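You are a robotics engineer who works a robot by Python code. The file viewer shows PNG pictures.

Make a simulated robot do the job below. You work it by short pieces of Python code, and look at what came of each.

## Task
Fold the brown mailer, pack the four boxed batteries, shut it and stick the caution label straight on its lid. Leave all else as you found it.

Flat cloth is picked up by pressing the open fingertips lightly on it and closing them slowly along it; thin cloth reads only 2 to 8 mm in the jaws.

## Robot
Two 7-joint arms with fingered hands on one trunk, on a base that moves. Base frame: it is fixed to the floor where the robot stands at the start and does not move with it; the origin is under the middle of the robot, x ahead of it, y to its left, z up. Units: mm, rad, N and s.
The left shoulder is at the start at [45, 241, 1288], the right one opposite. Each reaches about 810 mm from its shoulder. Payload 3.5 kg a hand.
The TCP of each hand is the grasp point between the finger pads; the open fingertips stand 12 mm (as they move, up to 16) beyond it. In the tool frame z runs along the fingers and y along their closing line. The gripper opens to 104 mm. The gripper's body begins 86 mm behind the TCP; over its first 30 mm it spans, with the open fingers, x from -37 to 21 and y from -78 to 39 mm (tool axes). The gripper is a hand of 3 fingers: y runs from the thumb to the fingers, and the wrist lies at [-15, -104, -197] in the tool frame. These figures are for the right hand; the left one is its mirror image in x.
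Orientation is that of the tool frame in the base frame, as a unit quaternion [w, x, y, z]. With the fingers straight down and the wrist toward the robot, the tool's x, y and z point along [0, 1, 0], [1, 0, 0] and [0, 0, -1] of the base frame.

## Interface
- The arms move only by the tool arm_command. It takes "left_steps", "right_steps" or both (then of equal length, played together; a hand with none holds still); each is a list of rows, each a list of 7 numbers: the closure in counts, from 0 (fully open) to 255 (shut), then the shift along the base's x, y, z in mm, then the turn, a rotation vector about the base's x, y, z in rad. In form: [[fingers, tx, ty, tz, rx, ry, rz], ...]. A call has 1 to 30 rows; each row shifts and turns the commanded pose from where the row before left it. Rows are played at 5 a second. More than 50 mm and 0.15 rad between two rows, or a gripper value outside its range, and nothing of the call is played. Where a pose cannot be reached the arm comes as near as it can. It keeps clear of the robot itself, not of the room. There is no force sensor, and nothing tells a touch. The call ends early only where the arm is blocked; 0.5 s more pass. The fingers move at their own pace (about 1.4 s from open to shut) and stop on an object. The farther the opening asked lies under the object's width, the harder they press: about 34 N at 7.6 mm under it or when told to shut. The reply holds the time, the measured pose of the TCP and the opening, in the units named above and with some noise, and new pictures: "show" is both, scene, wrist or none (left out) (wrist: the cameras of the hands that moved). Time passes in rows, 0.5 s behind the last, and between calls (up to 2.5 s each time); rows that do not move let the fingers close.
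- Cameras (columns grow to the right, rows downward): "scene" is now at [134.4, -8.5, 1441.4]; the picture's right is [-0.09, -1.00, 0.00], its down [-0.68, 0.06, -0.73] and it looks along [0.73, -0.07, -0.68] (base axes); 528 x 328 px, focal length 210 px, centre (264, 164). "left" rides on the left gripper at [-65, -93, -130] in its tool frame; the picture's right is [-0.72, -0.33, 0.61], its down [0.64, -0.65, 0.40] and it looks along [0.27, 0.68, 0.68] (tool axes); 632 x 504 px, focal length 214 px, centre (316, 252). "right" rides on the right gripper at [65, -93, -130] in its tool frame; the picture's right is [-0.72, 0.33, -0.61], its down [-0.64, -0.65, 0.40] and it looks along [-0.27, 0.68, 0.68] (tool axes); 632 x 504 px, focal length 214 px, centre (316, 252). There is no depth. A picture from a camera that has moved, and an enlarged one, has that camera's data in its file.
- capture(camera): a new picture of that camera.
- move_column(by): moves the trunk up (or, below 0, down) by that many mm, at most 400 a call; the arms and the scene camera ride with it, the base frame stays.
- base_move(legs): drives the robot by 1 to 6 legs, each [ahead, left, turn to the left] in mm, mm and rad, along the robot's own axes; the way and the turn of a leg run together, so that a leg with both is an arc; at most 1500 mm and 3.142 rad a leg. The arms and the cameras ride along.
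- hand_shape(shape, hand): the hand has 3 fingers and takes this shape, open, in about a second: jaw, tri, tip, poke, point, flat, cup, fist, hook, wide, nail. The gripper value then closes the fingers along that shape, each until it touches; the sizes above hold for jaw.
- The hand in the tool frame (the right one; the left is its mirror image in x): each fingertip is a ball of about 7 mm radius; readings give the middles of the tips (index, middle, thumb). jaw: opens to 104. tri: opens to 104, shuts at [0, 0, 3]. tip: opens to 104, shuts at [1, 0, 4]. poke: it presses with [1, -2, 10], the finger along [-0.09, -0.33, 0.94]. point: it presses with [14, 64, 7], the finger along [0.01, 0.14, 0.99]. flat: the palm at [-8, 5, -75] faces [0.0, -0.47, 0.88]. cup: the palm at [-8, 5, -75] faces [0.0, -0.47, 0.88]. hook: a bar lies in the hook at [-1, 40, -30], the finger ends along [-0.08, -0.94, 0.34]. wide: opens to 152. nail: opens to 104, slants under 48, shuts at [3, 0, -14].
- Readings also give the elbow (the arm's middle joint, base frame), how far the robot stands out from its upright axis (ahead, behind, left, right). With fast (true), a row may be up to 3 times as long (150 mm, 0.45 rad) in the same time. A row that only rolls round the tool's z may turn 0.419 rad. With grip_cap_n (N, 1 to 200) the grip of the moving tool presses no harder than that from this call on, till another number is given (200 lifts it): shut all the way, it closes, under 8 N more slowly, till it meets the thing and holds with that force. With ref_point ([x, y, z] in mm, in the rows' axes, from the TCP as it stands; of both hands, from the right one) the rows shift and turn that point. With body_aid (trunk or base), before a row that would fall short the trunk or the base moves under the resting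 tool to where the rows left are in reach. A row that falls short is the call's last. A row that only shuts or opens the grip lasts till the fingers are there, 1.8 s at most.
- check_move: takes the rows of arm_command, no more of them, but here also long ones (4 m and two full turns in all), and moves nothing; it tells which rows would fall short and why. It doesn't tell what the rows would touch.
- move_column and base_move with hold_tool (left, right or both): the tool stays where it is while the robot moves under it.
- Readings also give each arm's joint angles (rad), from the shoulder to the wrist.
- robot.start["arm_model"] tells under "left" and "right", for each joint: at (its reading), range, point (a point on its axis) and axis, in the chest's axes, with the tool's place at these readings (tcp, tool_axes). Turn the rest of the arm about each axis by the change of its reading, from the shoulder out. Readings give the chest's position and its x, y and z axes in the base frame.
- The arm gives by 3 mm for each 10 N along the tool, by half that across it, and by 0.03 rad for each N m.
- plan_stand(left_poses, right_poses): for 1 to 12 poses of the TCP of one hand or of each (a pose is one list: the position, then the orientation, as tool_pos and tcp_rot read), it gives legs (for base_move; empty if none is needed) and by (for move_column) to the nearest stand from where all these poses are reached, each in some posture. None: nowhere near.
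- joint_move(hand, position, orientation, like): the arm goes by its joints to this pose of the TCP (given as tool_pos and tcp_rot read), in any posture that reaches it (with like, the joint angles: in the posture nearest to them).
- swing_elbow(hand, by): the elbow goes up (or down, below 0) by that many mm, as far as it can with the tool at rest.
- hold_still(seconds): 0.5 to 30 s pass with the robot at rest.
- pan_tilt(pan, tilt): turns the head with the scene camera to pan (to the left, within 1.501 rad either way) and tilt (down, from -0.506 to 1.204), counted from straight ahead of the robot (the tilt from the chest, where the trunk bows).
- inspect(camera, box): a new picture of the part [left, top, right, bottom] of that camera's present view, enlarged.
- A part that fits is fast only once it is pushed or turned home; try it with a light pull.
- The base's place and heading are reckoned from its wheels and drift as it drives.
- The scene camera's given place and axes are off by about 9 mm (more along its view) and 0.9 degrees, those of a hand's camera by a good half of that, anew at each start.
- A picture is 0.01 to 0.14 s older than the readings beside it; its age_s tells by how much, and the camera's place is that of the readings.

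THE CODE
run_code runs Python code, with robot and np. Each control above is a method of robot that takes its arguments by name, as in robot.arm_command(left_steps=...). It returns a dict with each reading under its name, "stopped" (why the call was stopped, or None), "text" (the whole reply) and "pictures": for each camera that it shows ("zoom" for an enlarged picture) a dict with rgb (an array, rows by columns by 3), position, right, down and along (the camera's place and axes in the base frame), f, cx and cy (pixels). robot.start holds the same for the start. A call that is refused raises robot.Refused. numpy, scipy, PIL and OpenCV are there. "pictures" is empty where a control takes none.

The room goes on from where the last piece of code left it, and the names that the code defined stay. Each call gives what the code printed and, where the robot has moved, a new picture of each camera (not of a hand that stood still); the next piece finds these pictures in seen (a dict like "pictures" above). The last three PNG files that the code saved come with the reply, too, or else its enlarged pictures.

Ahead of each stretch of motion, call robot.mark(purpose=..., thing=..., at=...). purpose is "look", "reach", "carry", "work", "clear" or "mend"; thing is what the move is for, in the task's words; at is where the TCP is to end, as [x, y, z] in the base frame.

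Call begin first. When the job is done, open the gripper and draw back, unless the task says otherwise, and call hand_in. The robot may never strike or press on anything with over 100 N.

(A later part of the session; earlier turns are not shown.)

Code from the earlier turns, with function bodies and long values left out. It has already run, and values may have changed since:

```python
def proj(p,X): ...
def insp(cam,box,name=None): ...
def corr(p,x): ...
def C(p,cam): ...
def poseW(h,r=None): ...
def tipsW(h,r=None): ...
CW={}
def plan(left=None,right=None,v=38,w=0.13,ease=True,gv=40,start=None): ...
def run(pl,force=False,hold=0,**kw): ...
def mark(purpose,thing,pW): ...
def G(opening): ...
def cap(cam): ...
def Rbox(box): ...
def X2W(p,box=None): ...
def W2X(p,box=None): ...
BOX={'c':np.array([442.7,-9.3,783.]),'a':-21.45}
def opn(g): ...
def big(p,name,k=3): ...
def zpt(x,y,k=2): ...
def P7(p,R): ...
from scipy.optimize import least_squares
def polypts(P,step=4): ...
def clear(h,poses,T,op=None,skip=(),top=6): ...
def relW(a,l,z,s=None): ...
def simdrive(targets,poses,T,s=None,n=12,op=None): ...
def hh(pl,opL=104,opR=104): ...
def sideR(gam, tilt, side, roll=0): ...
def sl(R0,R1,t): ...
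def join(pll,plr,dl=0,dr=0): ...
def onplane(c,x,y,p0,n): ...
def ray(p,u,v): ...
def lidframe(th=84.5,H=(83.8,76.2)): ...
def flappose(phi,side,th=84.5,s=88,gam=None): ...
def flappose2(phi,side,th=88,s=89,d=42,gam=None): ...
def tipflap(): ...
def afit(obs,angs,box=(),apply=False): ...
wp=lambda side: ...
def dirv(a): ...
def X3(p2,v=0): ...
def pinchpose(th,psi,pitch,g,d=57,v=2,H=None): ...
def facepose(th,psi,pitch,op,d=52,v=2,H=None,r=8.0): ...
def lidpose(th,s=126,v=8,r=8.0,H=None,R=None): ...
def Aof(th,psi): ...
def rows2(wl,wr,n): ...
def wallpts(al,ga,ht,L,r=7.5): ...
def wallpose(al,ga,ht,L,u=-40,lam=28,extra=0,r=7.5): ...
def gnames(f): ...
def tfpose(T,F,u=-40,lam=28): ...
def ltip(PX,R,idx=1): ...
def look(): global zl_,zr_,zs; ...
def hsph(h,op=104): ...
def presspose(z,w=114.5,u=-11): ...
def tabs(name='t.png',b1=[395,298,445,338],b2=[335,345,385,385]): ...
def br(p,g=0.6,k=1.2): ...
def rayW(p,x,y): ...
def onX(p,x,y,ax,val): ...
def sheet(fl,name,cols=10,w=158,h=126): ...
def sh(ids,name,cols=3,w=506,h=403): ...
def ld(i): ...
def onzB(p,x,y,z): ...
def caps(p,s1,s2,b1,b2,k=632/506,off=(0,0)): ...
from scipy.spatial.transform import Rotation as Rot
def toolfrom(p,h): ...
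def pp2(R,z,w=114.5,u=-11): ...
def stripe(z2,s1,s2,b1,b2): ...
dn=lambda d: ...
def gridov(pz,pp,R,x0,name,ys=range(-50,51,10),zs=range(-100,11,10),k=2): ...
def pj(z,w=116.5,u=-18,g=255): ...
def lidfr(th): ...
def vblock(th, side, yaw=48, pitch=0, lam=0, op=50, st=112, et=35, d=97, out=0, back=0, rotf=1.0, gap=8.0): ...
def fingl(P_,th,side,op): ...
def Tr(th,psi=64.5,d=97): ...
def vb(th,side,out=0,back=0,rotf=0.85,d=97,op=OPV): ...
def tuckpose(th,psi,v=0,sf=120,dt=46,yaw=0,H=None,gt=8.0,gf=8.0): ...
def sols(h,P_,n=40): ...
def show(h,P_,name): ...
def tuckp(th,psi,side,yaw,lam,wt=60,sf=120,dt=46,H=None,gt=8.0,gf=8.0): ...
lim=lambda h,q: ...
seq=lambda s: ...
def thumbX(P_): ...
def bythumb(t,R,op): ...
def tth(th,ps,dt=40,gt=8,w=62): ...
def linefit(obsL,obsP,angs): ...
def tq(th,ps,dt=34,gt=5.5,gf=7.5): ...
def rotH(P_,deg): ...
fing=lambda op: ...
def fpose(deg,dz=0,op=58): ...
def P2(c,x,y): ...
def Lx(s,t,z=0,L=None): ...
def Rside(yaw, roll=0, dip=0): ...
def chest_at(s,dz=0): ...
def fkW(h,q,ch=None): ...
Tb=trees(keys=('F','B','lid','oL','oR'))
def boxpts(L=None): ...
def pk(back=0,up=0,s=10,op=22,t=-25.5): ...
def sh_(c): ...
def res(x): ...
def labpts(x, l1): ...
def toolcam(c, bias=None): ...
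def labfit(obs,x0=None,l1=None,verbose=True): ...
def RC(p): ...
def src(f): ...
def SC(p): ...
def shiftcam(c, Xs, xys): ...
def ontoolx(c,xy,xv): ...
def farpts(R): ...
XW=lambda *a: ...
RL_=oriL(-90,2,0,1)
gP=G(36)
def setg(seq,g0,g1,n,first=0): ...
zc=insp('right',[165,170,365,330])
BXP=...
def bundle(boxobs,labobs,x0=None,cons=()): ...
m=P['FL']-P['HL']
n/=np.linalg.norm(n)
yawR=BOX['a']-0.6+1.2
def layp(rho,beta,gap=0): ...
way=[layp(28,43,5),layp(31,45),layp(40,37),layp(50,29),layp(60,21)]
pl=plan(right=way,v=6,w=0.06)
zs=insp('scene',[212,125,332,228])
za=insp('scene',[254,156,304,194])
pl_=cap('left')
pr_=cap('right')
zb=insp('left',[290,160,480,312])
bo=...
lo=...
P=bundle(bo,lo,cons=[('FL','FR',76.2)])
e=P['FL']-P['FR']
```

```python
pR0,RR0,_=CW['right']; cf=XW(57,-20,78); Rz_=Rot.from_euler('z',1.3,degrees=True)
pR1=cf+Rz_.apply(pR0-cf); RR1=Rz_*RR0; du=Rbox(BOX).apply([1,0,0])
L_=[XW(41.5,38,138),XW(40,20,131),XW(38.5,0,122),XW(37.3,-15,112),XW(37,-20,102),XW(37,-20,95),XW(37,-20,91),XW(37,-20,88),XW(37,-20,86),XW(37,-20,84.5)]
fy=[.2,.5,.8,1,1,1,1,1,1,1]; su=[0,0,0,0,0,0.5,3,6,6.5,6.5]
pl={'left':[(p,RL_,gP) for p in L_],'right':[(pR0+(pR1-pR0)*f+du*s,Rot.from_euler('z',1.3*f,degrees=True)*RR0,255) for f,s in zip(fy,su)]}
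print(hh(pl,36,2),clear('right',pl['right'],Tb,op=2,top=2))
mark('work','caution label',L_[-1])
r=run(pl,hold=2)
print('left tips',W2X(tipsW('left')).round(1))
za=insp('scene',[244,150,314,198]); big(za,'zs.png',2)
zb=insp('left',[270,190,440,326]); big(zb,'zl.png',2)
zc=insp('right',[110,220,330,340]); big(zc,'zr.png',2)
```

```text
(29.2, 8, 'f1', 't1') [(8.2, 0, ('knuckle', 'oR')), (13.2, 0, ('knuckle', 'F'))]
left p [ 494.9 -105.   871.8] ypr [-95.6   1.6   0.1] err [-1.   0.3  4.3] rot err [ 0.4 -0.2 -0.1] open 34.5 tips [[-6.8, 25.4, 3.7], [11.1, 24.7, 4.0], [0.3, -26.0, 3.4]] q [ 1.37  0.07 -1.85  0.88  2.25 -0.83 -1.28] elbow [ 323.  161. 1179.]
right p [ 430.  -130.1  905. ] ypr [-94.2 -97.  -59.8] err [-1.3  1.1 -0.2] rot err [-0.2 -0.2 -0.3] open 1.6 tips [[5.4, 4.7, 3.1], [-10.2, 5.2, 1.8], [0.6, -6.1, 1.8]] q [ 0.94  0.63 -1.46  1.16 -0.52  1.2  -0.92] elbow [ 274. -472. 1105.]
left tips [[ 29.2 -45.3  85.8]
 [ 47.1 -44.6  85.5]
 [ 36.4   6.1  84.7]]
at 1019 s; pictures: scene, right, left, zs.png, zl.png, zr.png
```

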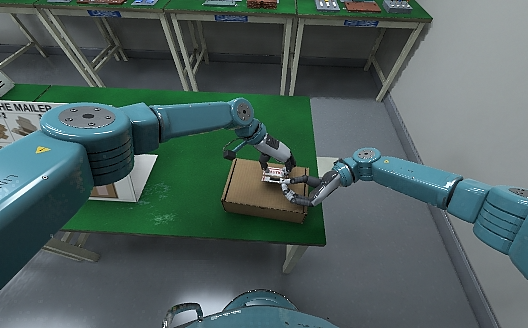

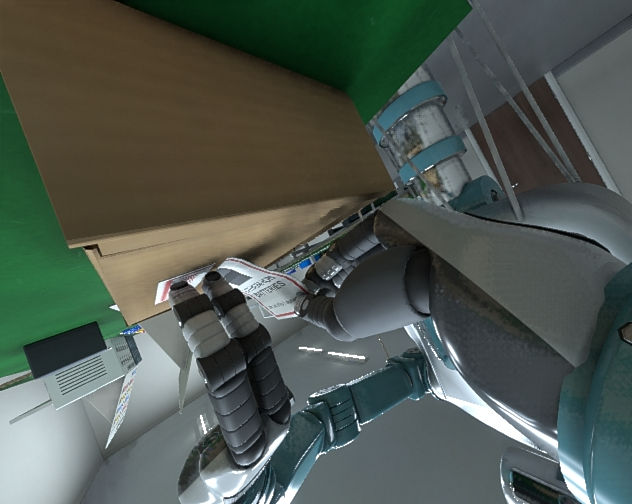

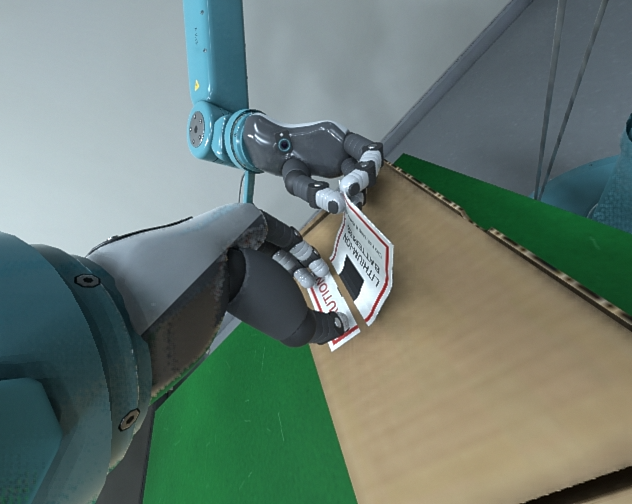

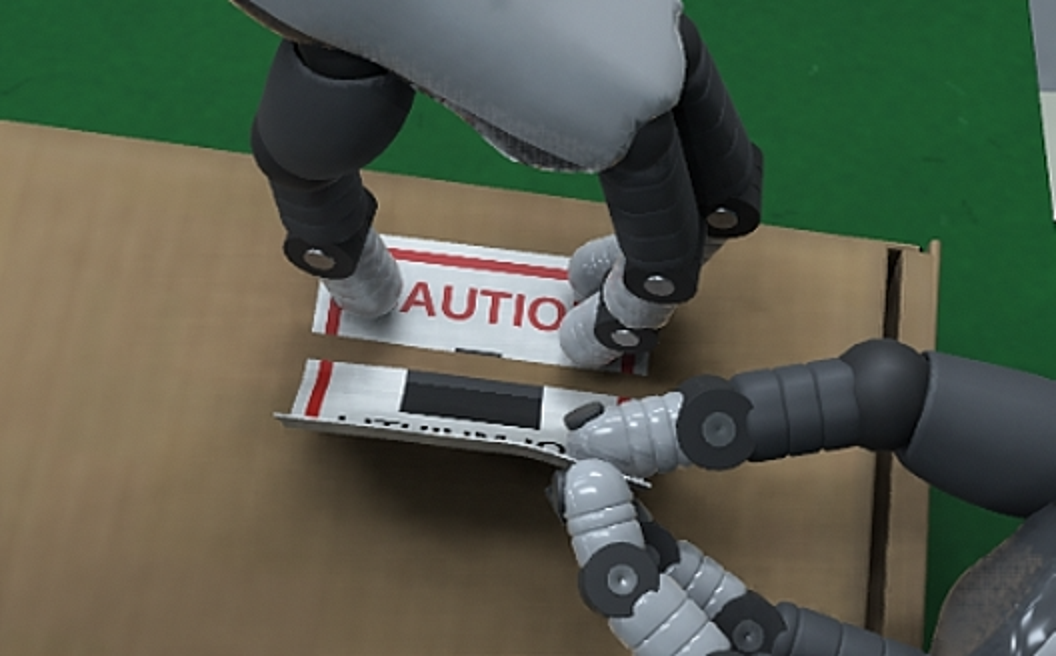

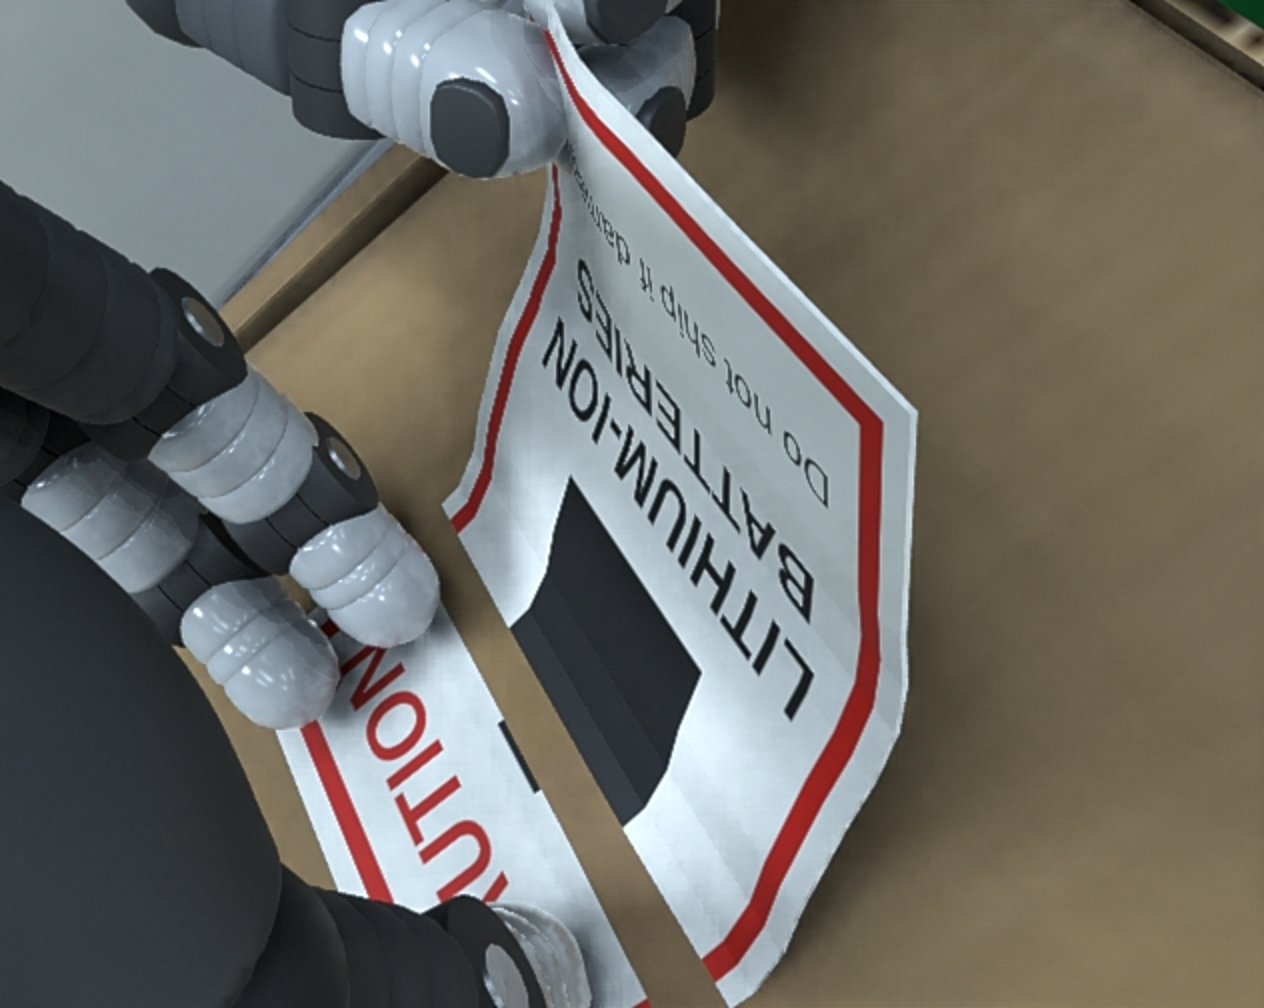

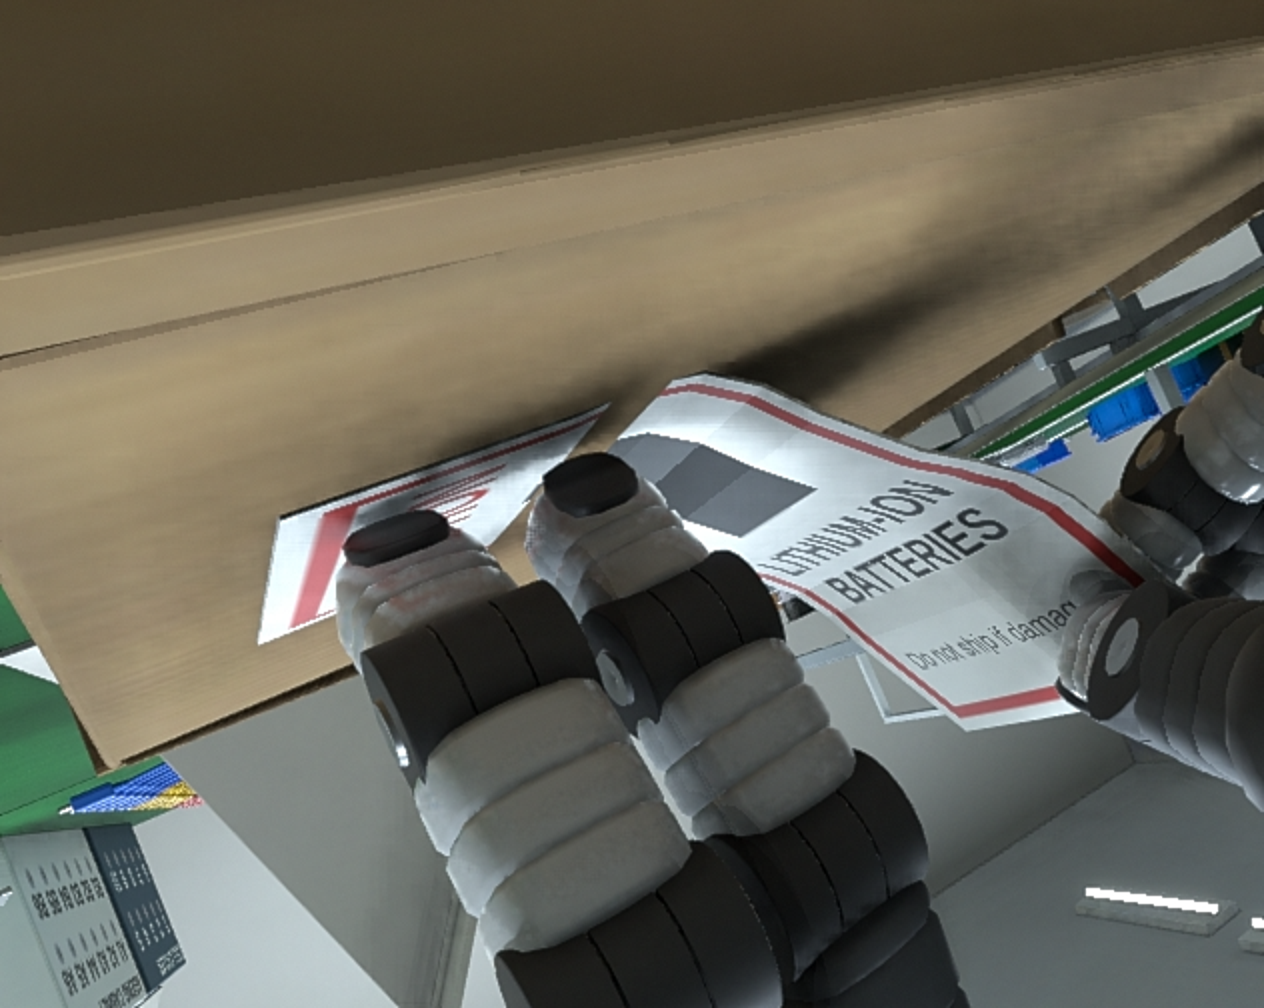

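```python
pR0,RR0,_=CW['right']; dv=Rbox(BOX).apply([0,1,0]); ez=np.array([0,0,1.])
print(G(12),G(24))
pl={'right':[(pR0+1*ez,RR0,G(12)),(pR0+2.5*ez-1*dv,RR0,G(24)),(pR0+3.5*ez-5*dv-2*du,RR0,G(24)),(pR0+4.5*ez-11*dv-4*du,RR0,G(24))]}
print(hh({'right':pl['right'],'left':[CW['left']]*4},36,24),clear('right',pl['right'],Tb,op=24,top=2))
mark('clear','caution label',pl['right'][-1][0])
r=run(pl)
za=insp('scene',[244,155,324,210]); big(za,'zs.png',2)
zb=insp('left',[280,160,490,328]); big(zb,'zl.png',2)
```

```text
225.57692307692307 196.15384615384613
(21.7, 0, 'f2', 't1') [(10.2, 0, ('knuckle', 'oR')), (12.5, 0, ('f2', 'lid'))]
right p [ 427.8 -138.7  908.6] ypr [-94.  -97.4 -59.8] err [ 1.5  3.1 -1.1] rot err [ 0.  -0.2 -0.4] open 23.6 tips [[6.5, 21.5, 2.8], [-12.7, 18.7, 4.3], [0.7, -18.4, 3.5]] q [ 0.94  0.67 -1.46  1.2  -0.52  1.2  -0.92] elbow [ 270. -482. 1107.]
at 1021 s; pictures: scene, right, zs.png, zl.png
```

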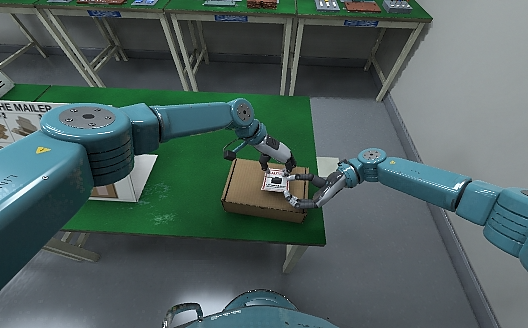

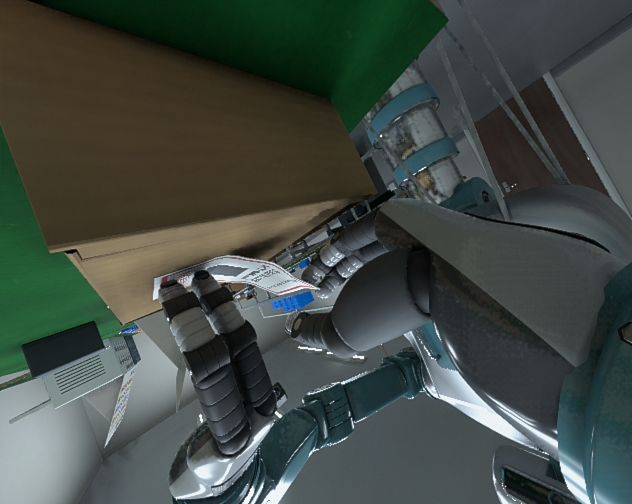

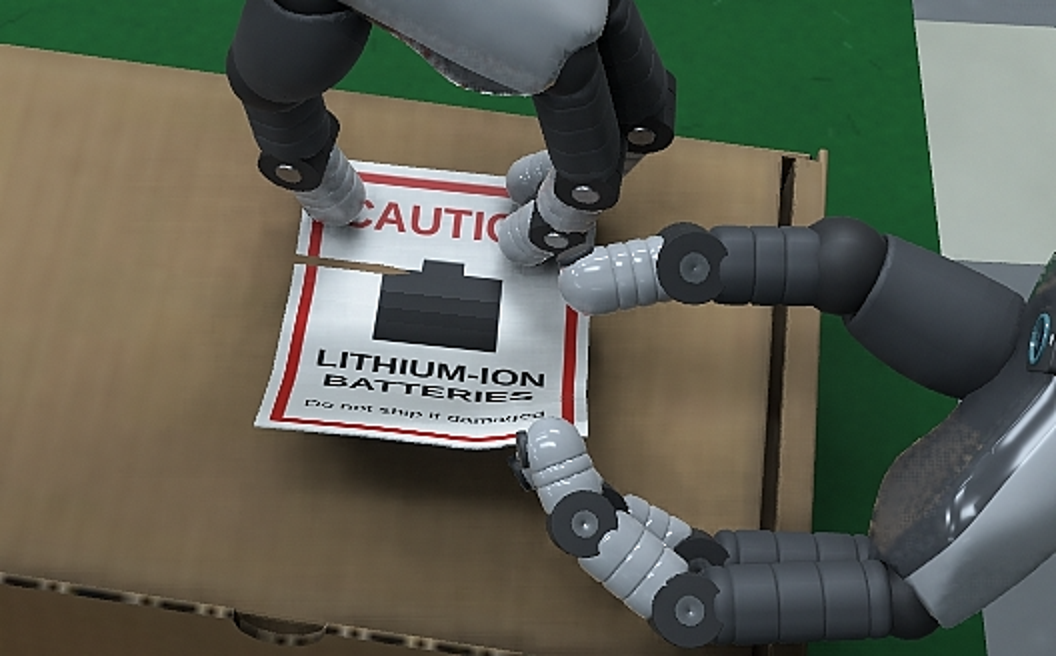

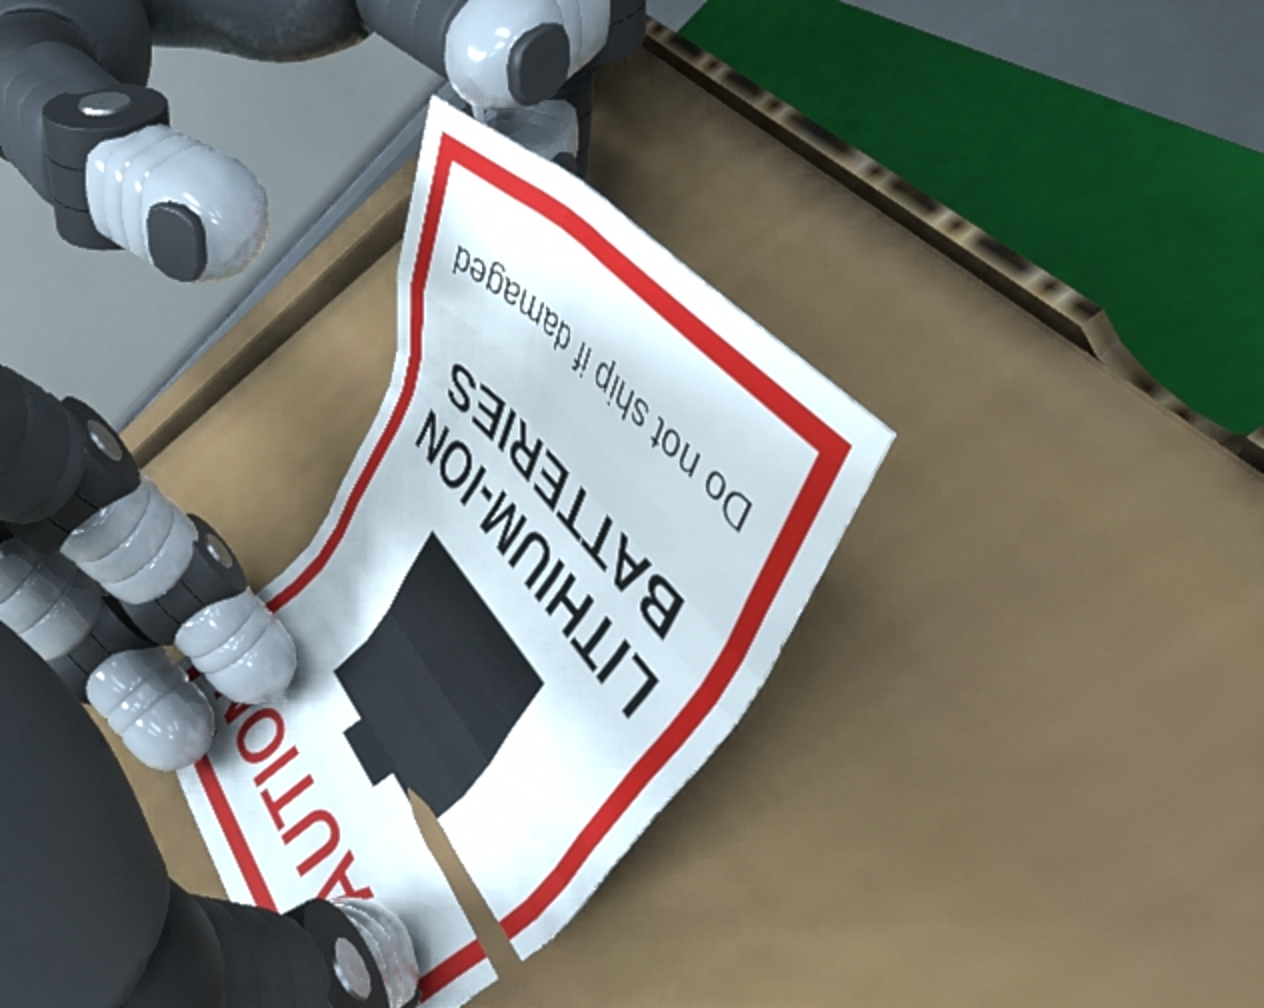

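```python
pR0,RR0,g0=CW['right']
Rpark=Rside(BOX['a'],35,5); ppark=XW(-45,-200,190)
pl1={'right':[(pR0-4*du-4*dv,RR0,g0),(pR0-9*du-11*dv,RR0,g0),(pR0-13*du-22*dv+1*ez,RR0,g0),(pR0-15*du-38*dv+7*ez,RR0,g0)]}
pl2=plan(right=[(ppark,Rpark,g0)],v=24,w=0.1,ease=False,start={'right':pl1['right'][-1]})
pl2['right']=setg(pl2['right'],g0,0,len(pl2['right'])-1,1)
pl={'right':pl1['right']+pl2['right']}
print(len(pl['right']),clear('right',pl['right'],Tb,top=3))
for i,x in enumerate(pl['right']): print(hh({'right':[x],'left':[CW['left']]},36,opn(x[2])),end=' ')
mark('clear','caution label',ppark)
r=run(pl)
za=insp('scene',[244,155,324,210]); big(za,'zs.png',2)
zb=insp('left',[280,190,490,358]); big(zb,'zl.png',2)
pr_=cap('right'); big(pr_,'r.png',2)
```

```text
9 [(13.7, 0, ('f2', 'oR')), (16.3, 2, ('f1', 'oR')), (17.8, 0, ('f1', 'lid'))]
(31.4, 0, 'f2', 'tipT') (38.3, 0, 'f2', 'tipT') (46.6, 0, 'f2', 'tipT') (57.3, 0, 'f2', 'tipT') (72.6, 0, 'knuckle', 'tipT') (85.5, 0, 'knuckle', 'tipT') (103.6, 0, 'knuckle', 'tipT') (122.7, 0, 'palm', 'tipT') (143.9, 0, 'palm', 'tipT') right p [ 395.5 -275.7  971.8] ypr [-95.4 -85.  -35. ] err [-1.5  0.8 -1.2] rot err [ 0.  -0.   0.1] open 101.2 tips [[5.7, 53.9, 4.0], [-11.5, 58.7, 4.1], [-0.5, -60.0, 2.8]] q [ 1.07  1.16 -1.44  1.64 -0.76  1.2  -1.05] elbow [ 209. -586. 1190.]
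at 1024 s; pictures: scene, right, zs.png, zl.png, r.png
```

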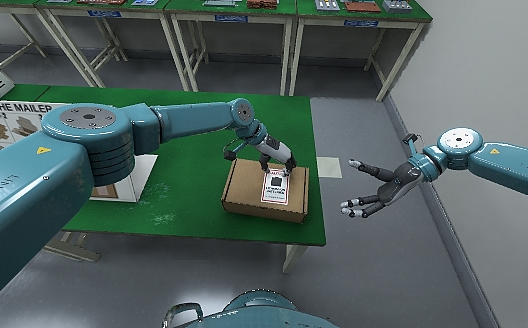

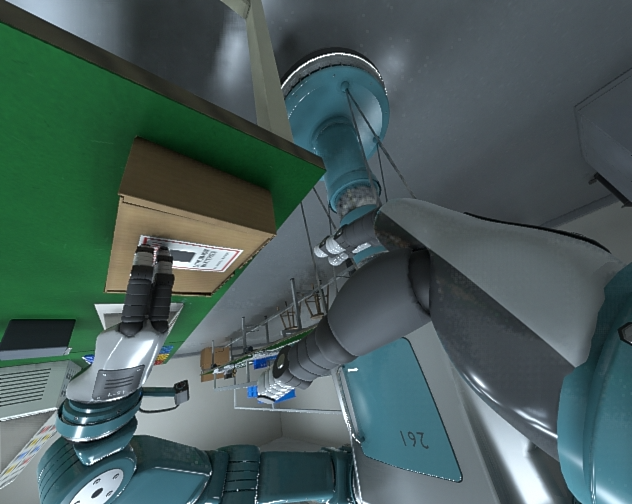

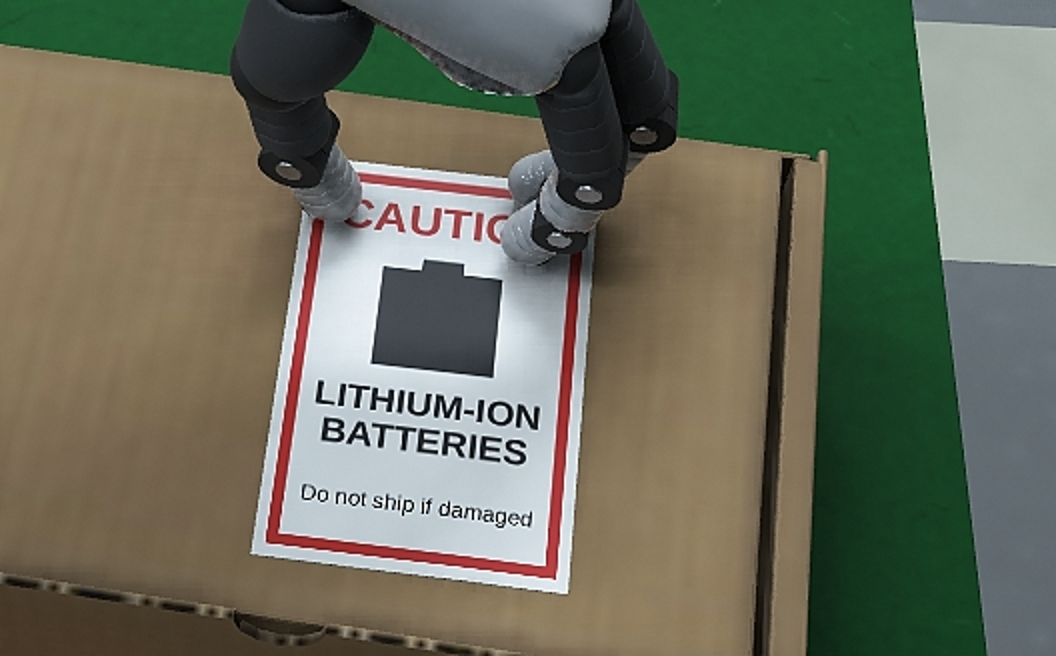

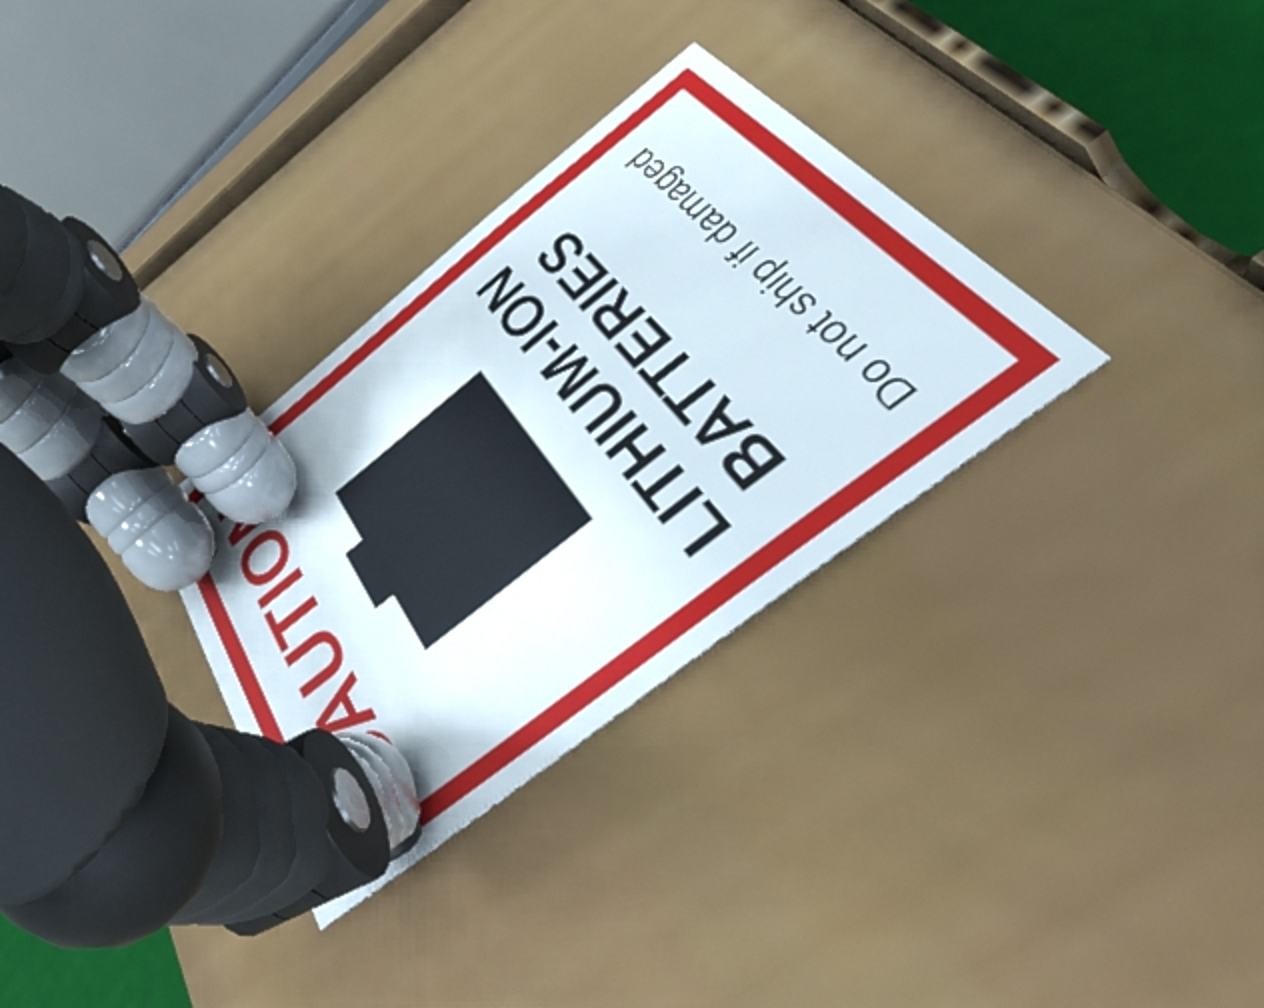

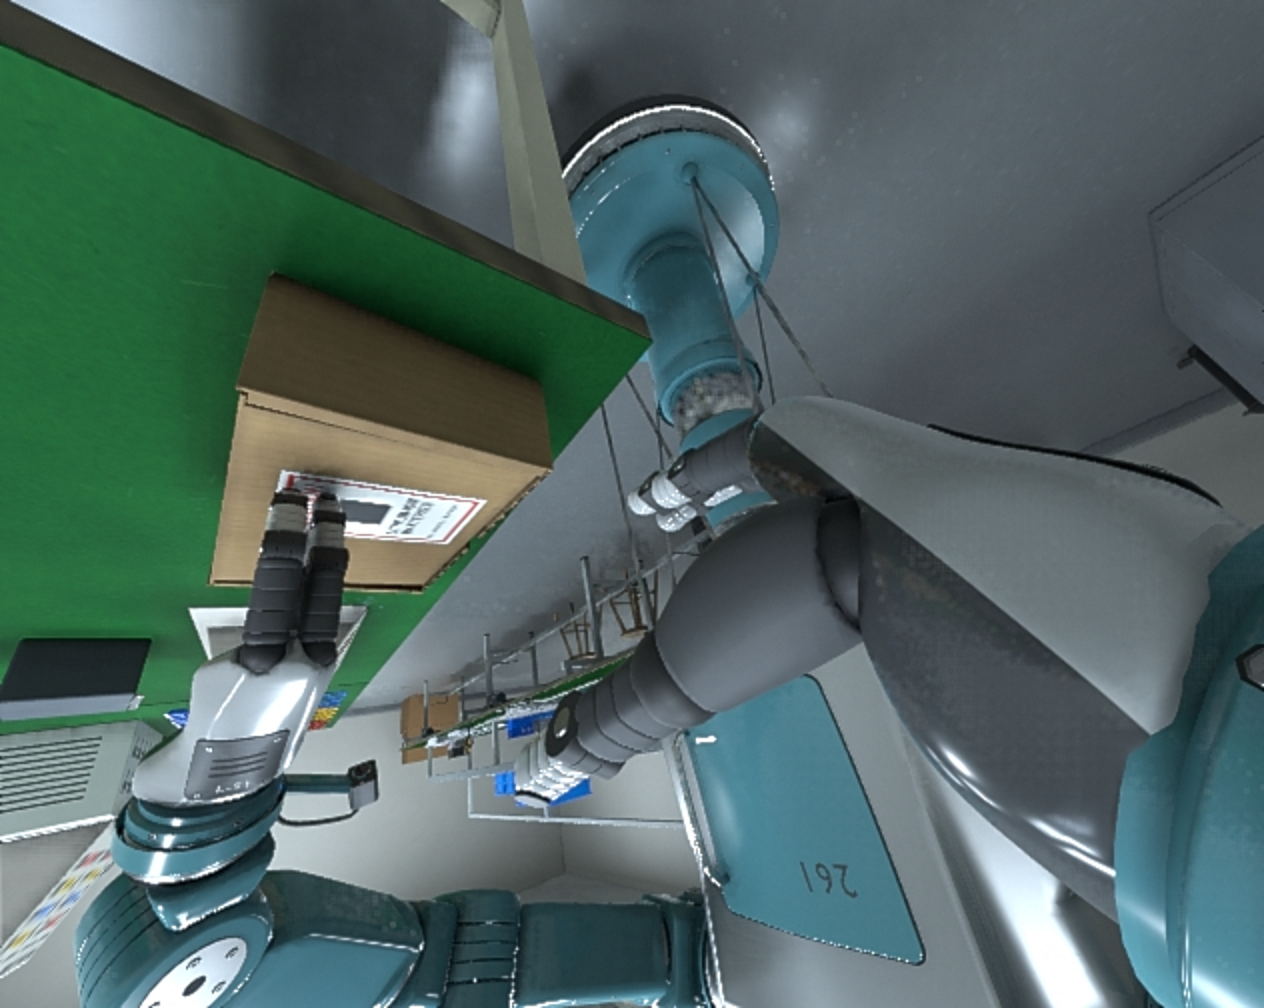

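```python
zc=insp('right',[95,125,295,305]); big(zc,'zr.png',2)
zs=insp('scene',[212,145,322,228]); big(zs,'zs.png',2)
print('left tips',W2X(tipsW('left')).round(1))
```

```text
left tips [[ 29.4 -46.4  86.5]
 [ 47.3 -45.7  86.2]
 [ 36.5   5.3  85.3]]
at 1024 s; pictures: zr.png, zs.png
```

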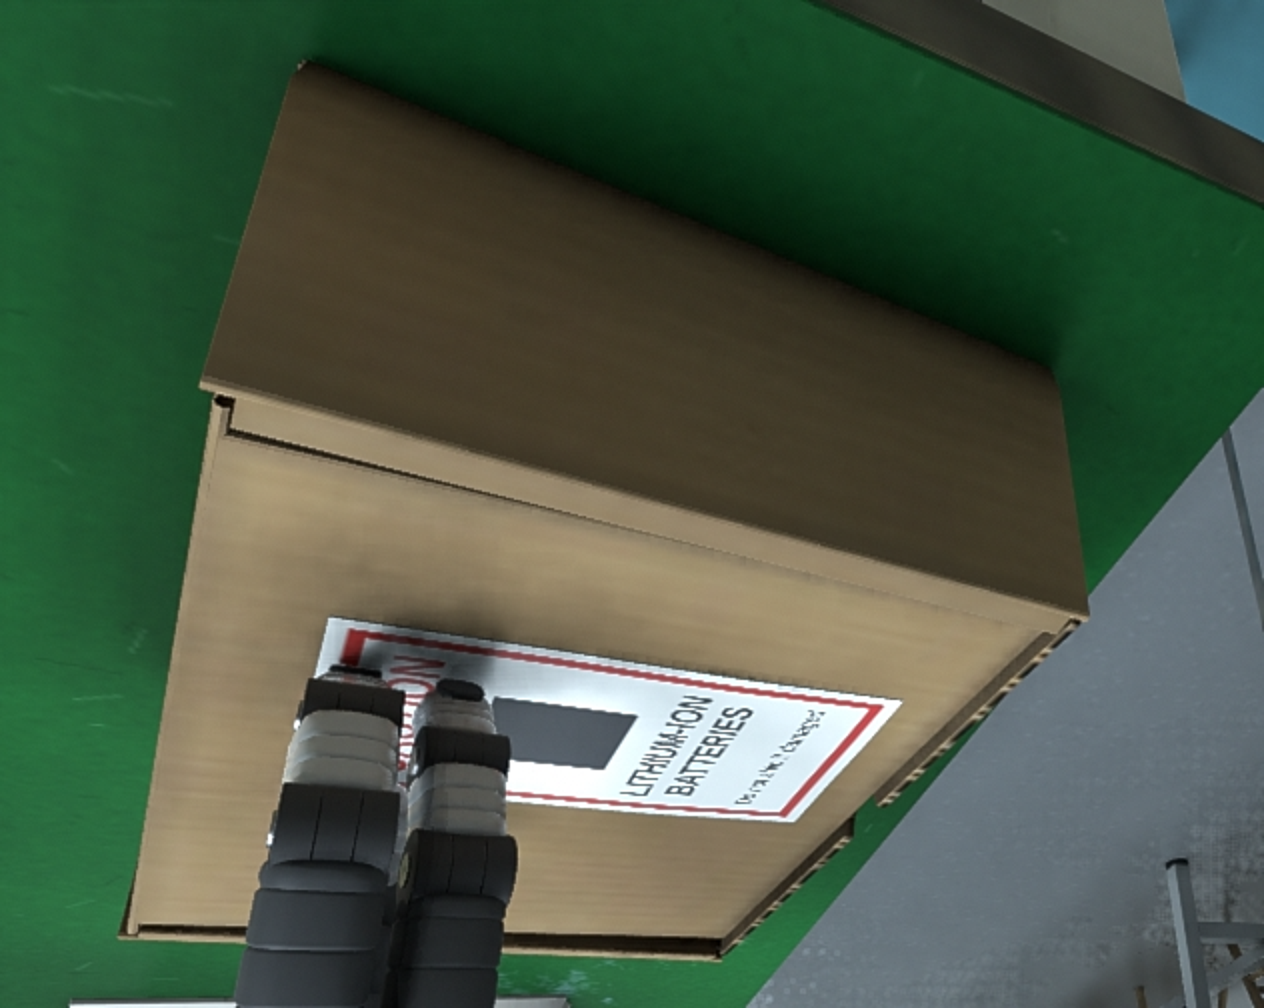

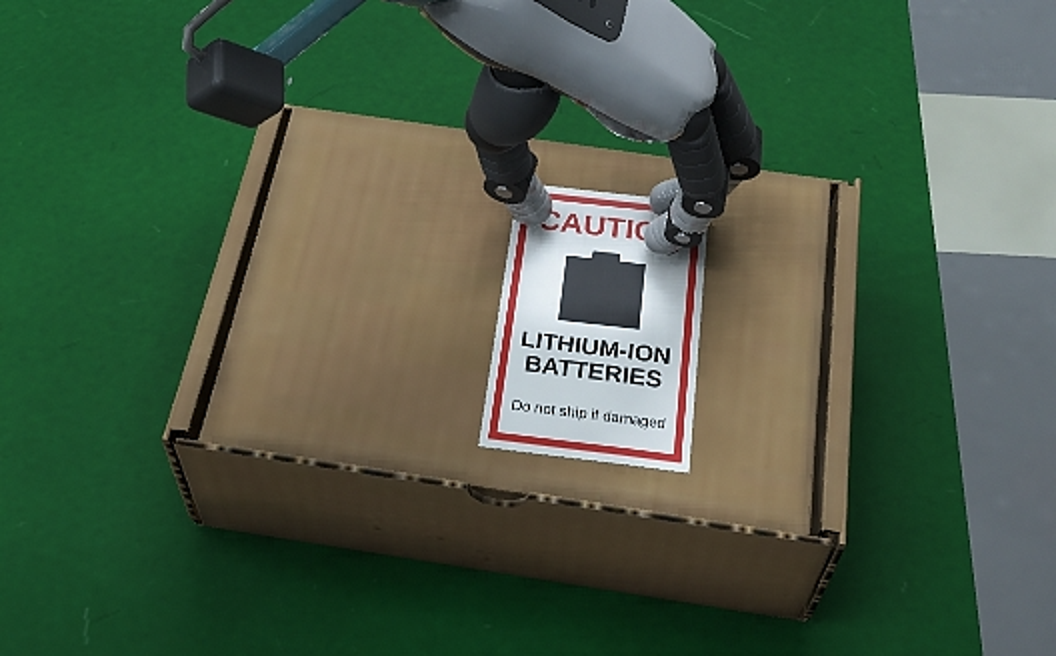

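```python
bo=[('scene',zs,(861,180),'BR'),('scene',zs,(163,440),'FL'),('scene',zs,(847,545),'FR'),('scene',zs,(193,524),'fl'),('scene',zs,(808,622),'fr'),
    ('right',zc,(199,388),'BR'),('right',zc,(118,938),'BL'),('right',zc,(1089,617),'FR'),('right',zc,(721,960),'FL'),('right',zc,(302,62),'br'),('right',zc,(1053,366),'fr')]
lo=[('scene',za,(250,553),'NL'),('scene',za,(568,594),'NR'),
    ('left',zb,(1112,358),'NL'),('left',zb,(695,41),'NR'),('left',zb,(319,930),'FL'),
    ('right',zc,(328,617),'FR'),('right',zc,(902,700),'NR'),('right',zc,(795,822),'NL')]
P=bundle(bo,lo,cons=[('FL','FR',76.2),('NL','NR',76.2),('FL','NL',114.3),('FR','NR',114.3)],x0={'FL':(57,18,78),'FR':(57,-58,78),'NL':(-57,18,76),'NR':(-57,-58,76)})
print('centre',np.mean(list(P.values()),0).round(1))
for a,b in (('FL','NL'),('FR','NR')): e=P[a]-P[b]; print(np.degrees(np.arctan2(e[1],e[0])).round(2))
e=P['NL']-P['NR']; print(np.degrees(np.arctan2(-e[0],e[1])).round(2))
```

```text
rms 0.5 max 1.6 {'left': [1.665, -0.406, -1.582, -0.002, 0.001, -0.002], 'right': [-1.55, -0.647, -5.041, -0.003, 0.005, 0.002], 'scene': [-1.199, -0.836, 2.144, 0.001, 0.0, -0.0]}
FL [53.2 12.9 78.9]
FR [ 55.7 -63.2  79.2]
NL [-61.    9.9  75.4]
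NR [-58.8 -66.4  75.1]
centre [ -2.7 -26.7  77.2]
1.51
1.57
1.69
at 1024 s; pictures: none, as the robot has not moved
```

```python
Lp=[(37,-20,92),(32,-21,99),(13,-24,101),(-3,-26,96),(-4,-26,88),(-4,-26,83.4),(-4,-26,83.4),(-4,-26,83.4),(-4,-26,83.4)]
pl={'left':[(XW(*p),RL_,gP) for p in Lp]}
mark('work','caution label',XW(*Lp[-1]))
r=run(pl)
print('left tips',W2X(tipsW('left')).round(1))
zs1=insp('scene',[212,145,322,228]); big(zs1,'zs1.png',2)
Lp=[(-4,-26,91),(-9,-26,98),(-27,-27,100),(-43,-27.5,95),(-44,-27.5,87),(-44,-27.5,82),(-44,-27.5,82),(-44,-27.5,82),(-44,-27.5,82)]
pl={'left':[(XW(*p),RL_,gP) for p in Lp]}
mark('work','caution label',XW(*Lp[-1]))
r=run(pl)
print('left tips',W2X(tipsW('left')).round(1))
zs=insp('scene',[212,145,322,228]); big(zs,'zs.png',2)
zc=insp('right',[95,125,295,305]); big(zc,'zr.png',2)
```

```text
left p [ 455.  -106.7  870. ] ypr [-95.5   1.6   0.1] err [0.4 0.6 3.6] rot err [ 0.4 -0.2  0. ] open 34.6 tips [[-6.8, 25.4, 3.7], [11.1, 24.7, 4.0], [0.3, -26.4, 3.3]] q [ 1.43  0.17 -1.95  1.18  2.18 -0.66 -1.11] elbow [ 323.  191. 1192.]
left tips [[-10.4 -50.9  84. ]
 [  7.5 -50.2  83.7]
 [ -3.3   0.9  83. ]]
left p [ 413.  -105.4  869.3] ypr [-95.5   1.6   0.1] err [-1.6 -0.4  4.3] rot err [ 0.4 -0.2  0. ] open 35.1 tips [[-6.8, 25.4, 3.7], [11.1, 24.7, 4.0], [0.3, -26.4, 3.3]] q [ 1.47  0.23 -2.02  1.41  2.07 -0.53 -0.94] elbow [ 323.  217. 1205.]
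left tips [[-52.3 -53.6  83.3]
 [-34.4 -52.9  83. ]
 [-45.2  -1.8  82.3]]
at 1028 s; pictures: scene, left, zs1.png, zs.png, zr.png
```

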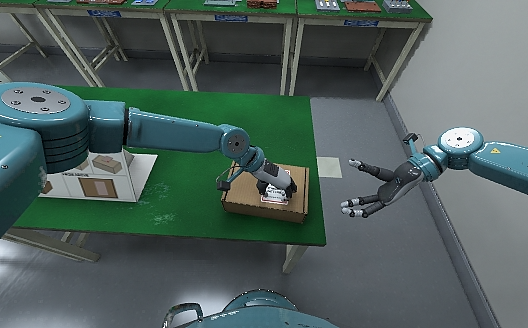

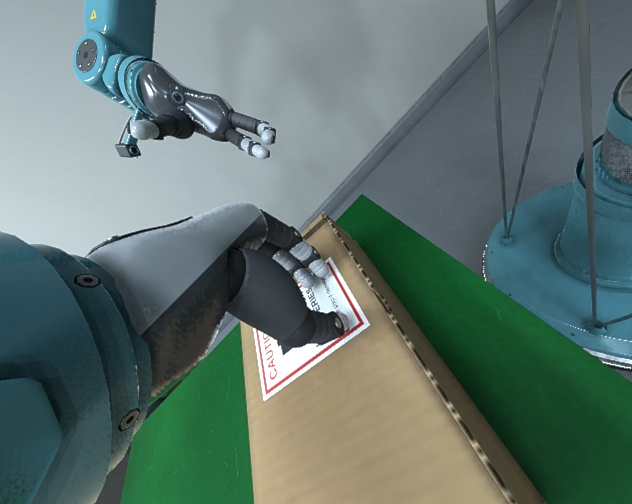

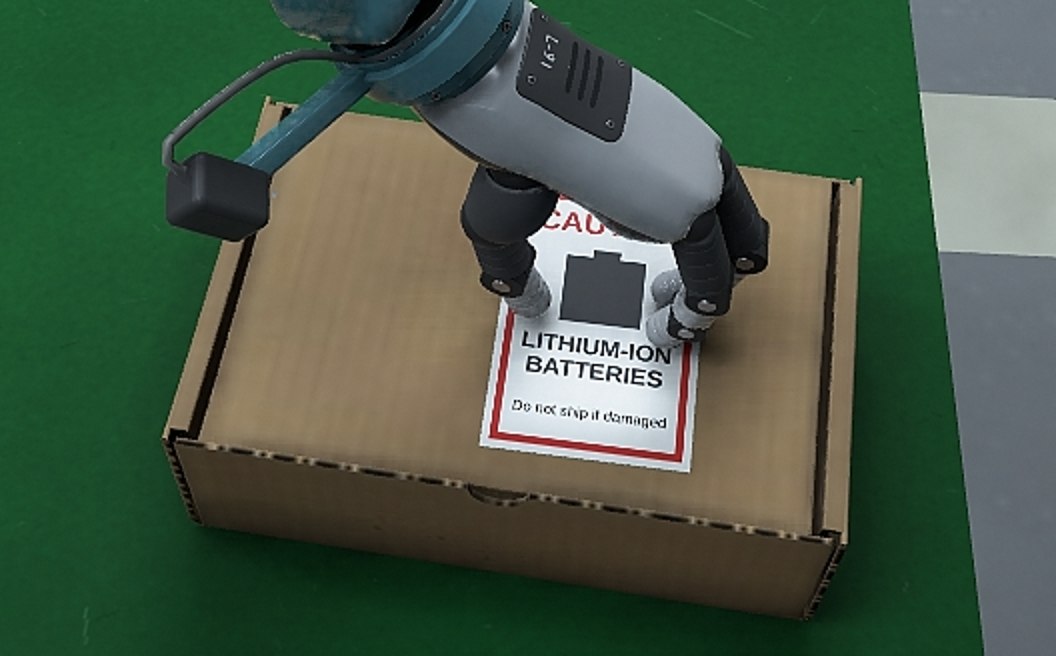

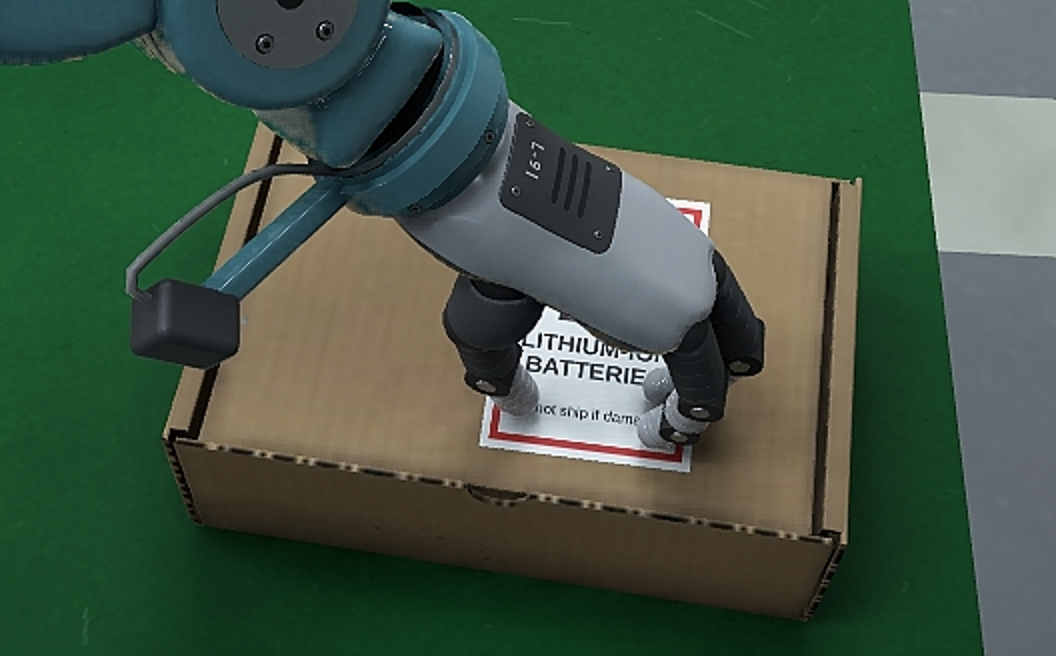

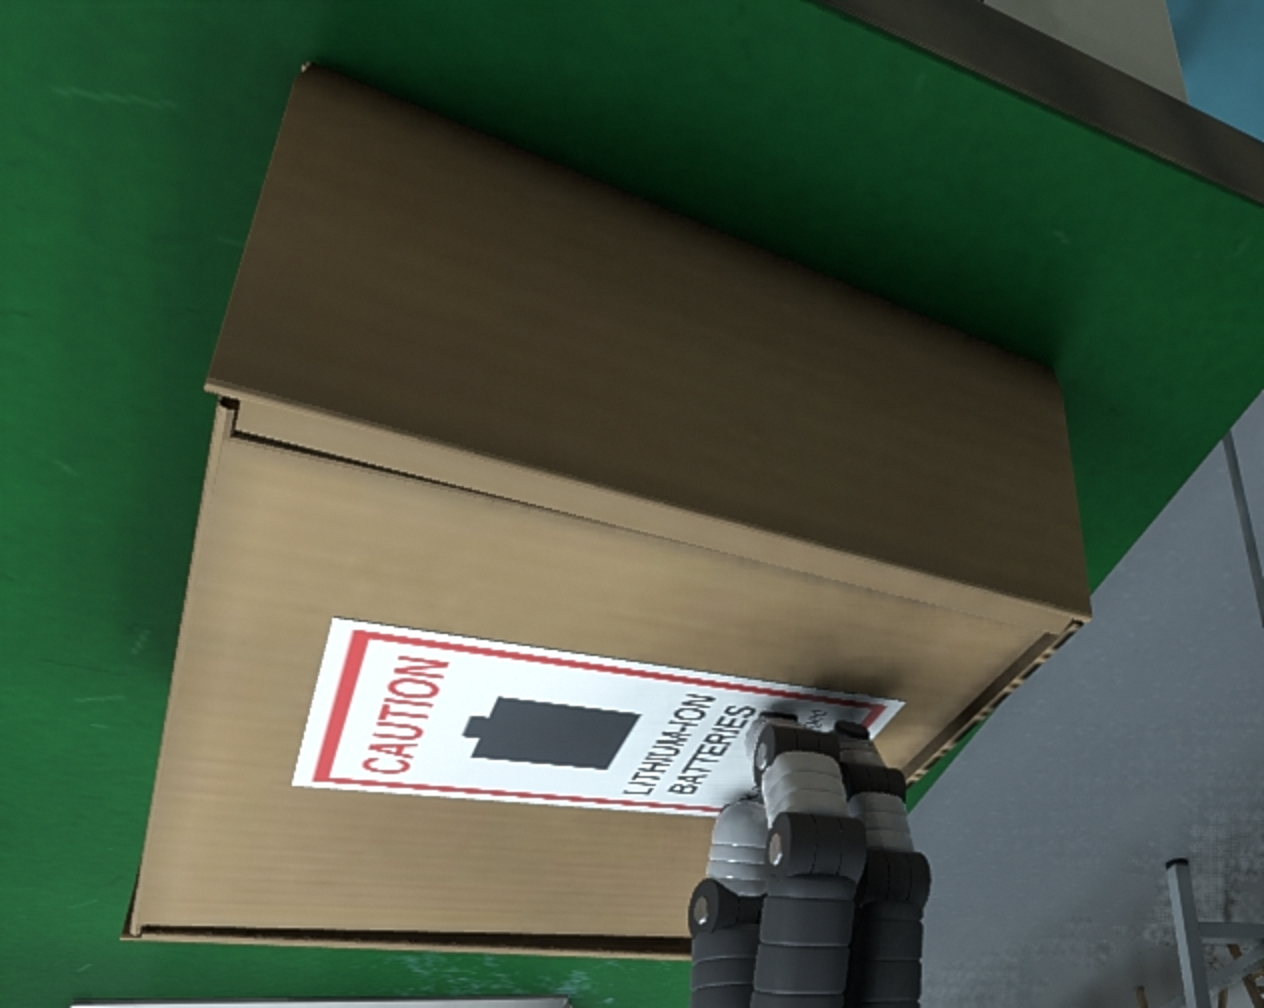

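```python
ref=insp('scene',[255,185,300,213]); refl=insp('left',[250,240,400,360])
Lp=[(-44,-27.5,84.8),(-44,-25,84.8),(-44,-22,84.8),(-44,-20,84.8)]
pl={'left':[(XW(*p),RL_,gP) for p in Lp]}
mark('work','caution label',XW(*Lp[-1]))
r=run(pl,hold=1)
print('left tips',W2X(tipsW('left')).round(1))
new=insp('scene',[255,185,300,213])
big(ref,'a.png',2); big(new,'b.png',2)
zs=insp('scene',[212,145,322,228]); big(zs,'zs.png',2)
```

```text
left p [412.7 -96.9 869.3] ypr [-95.6   1.8   0.1] err [-2.6  0.6  1.5] rot err [ 0.1 -0.1 -0.1] open 36.8 tips [[-6.8, 25.4, 3.7], [11.1, 24.7, 4.0], [0.3, -26.4, 3.3]] q [ 1.48  0.25 -2.04  1.43  2.11 -0.52 -0.98] elbow [ 321.  221. 1204.]
left tips [[-53.5 -45.1  83.4]
 [-35.6 -44.5  83.1]
 [-46.3   6.6  82.2]]
at 1029 s; pictures: scene, left, a.png, b.png, zs.png
```

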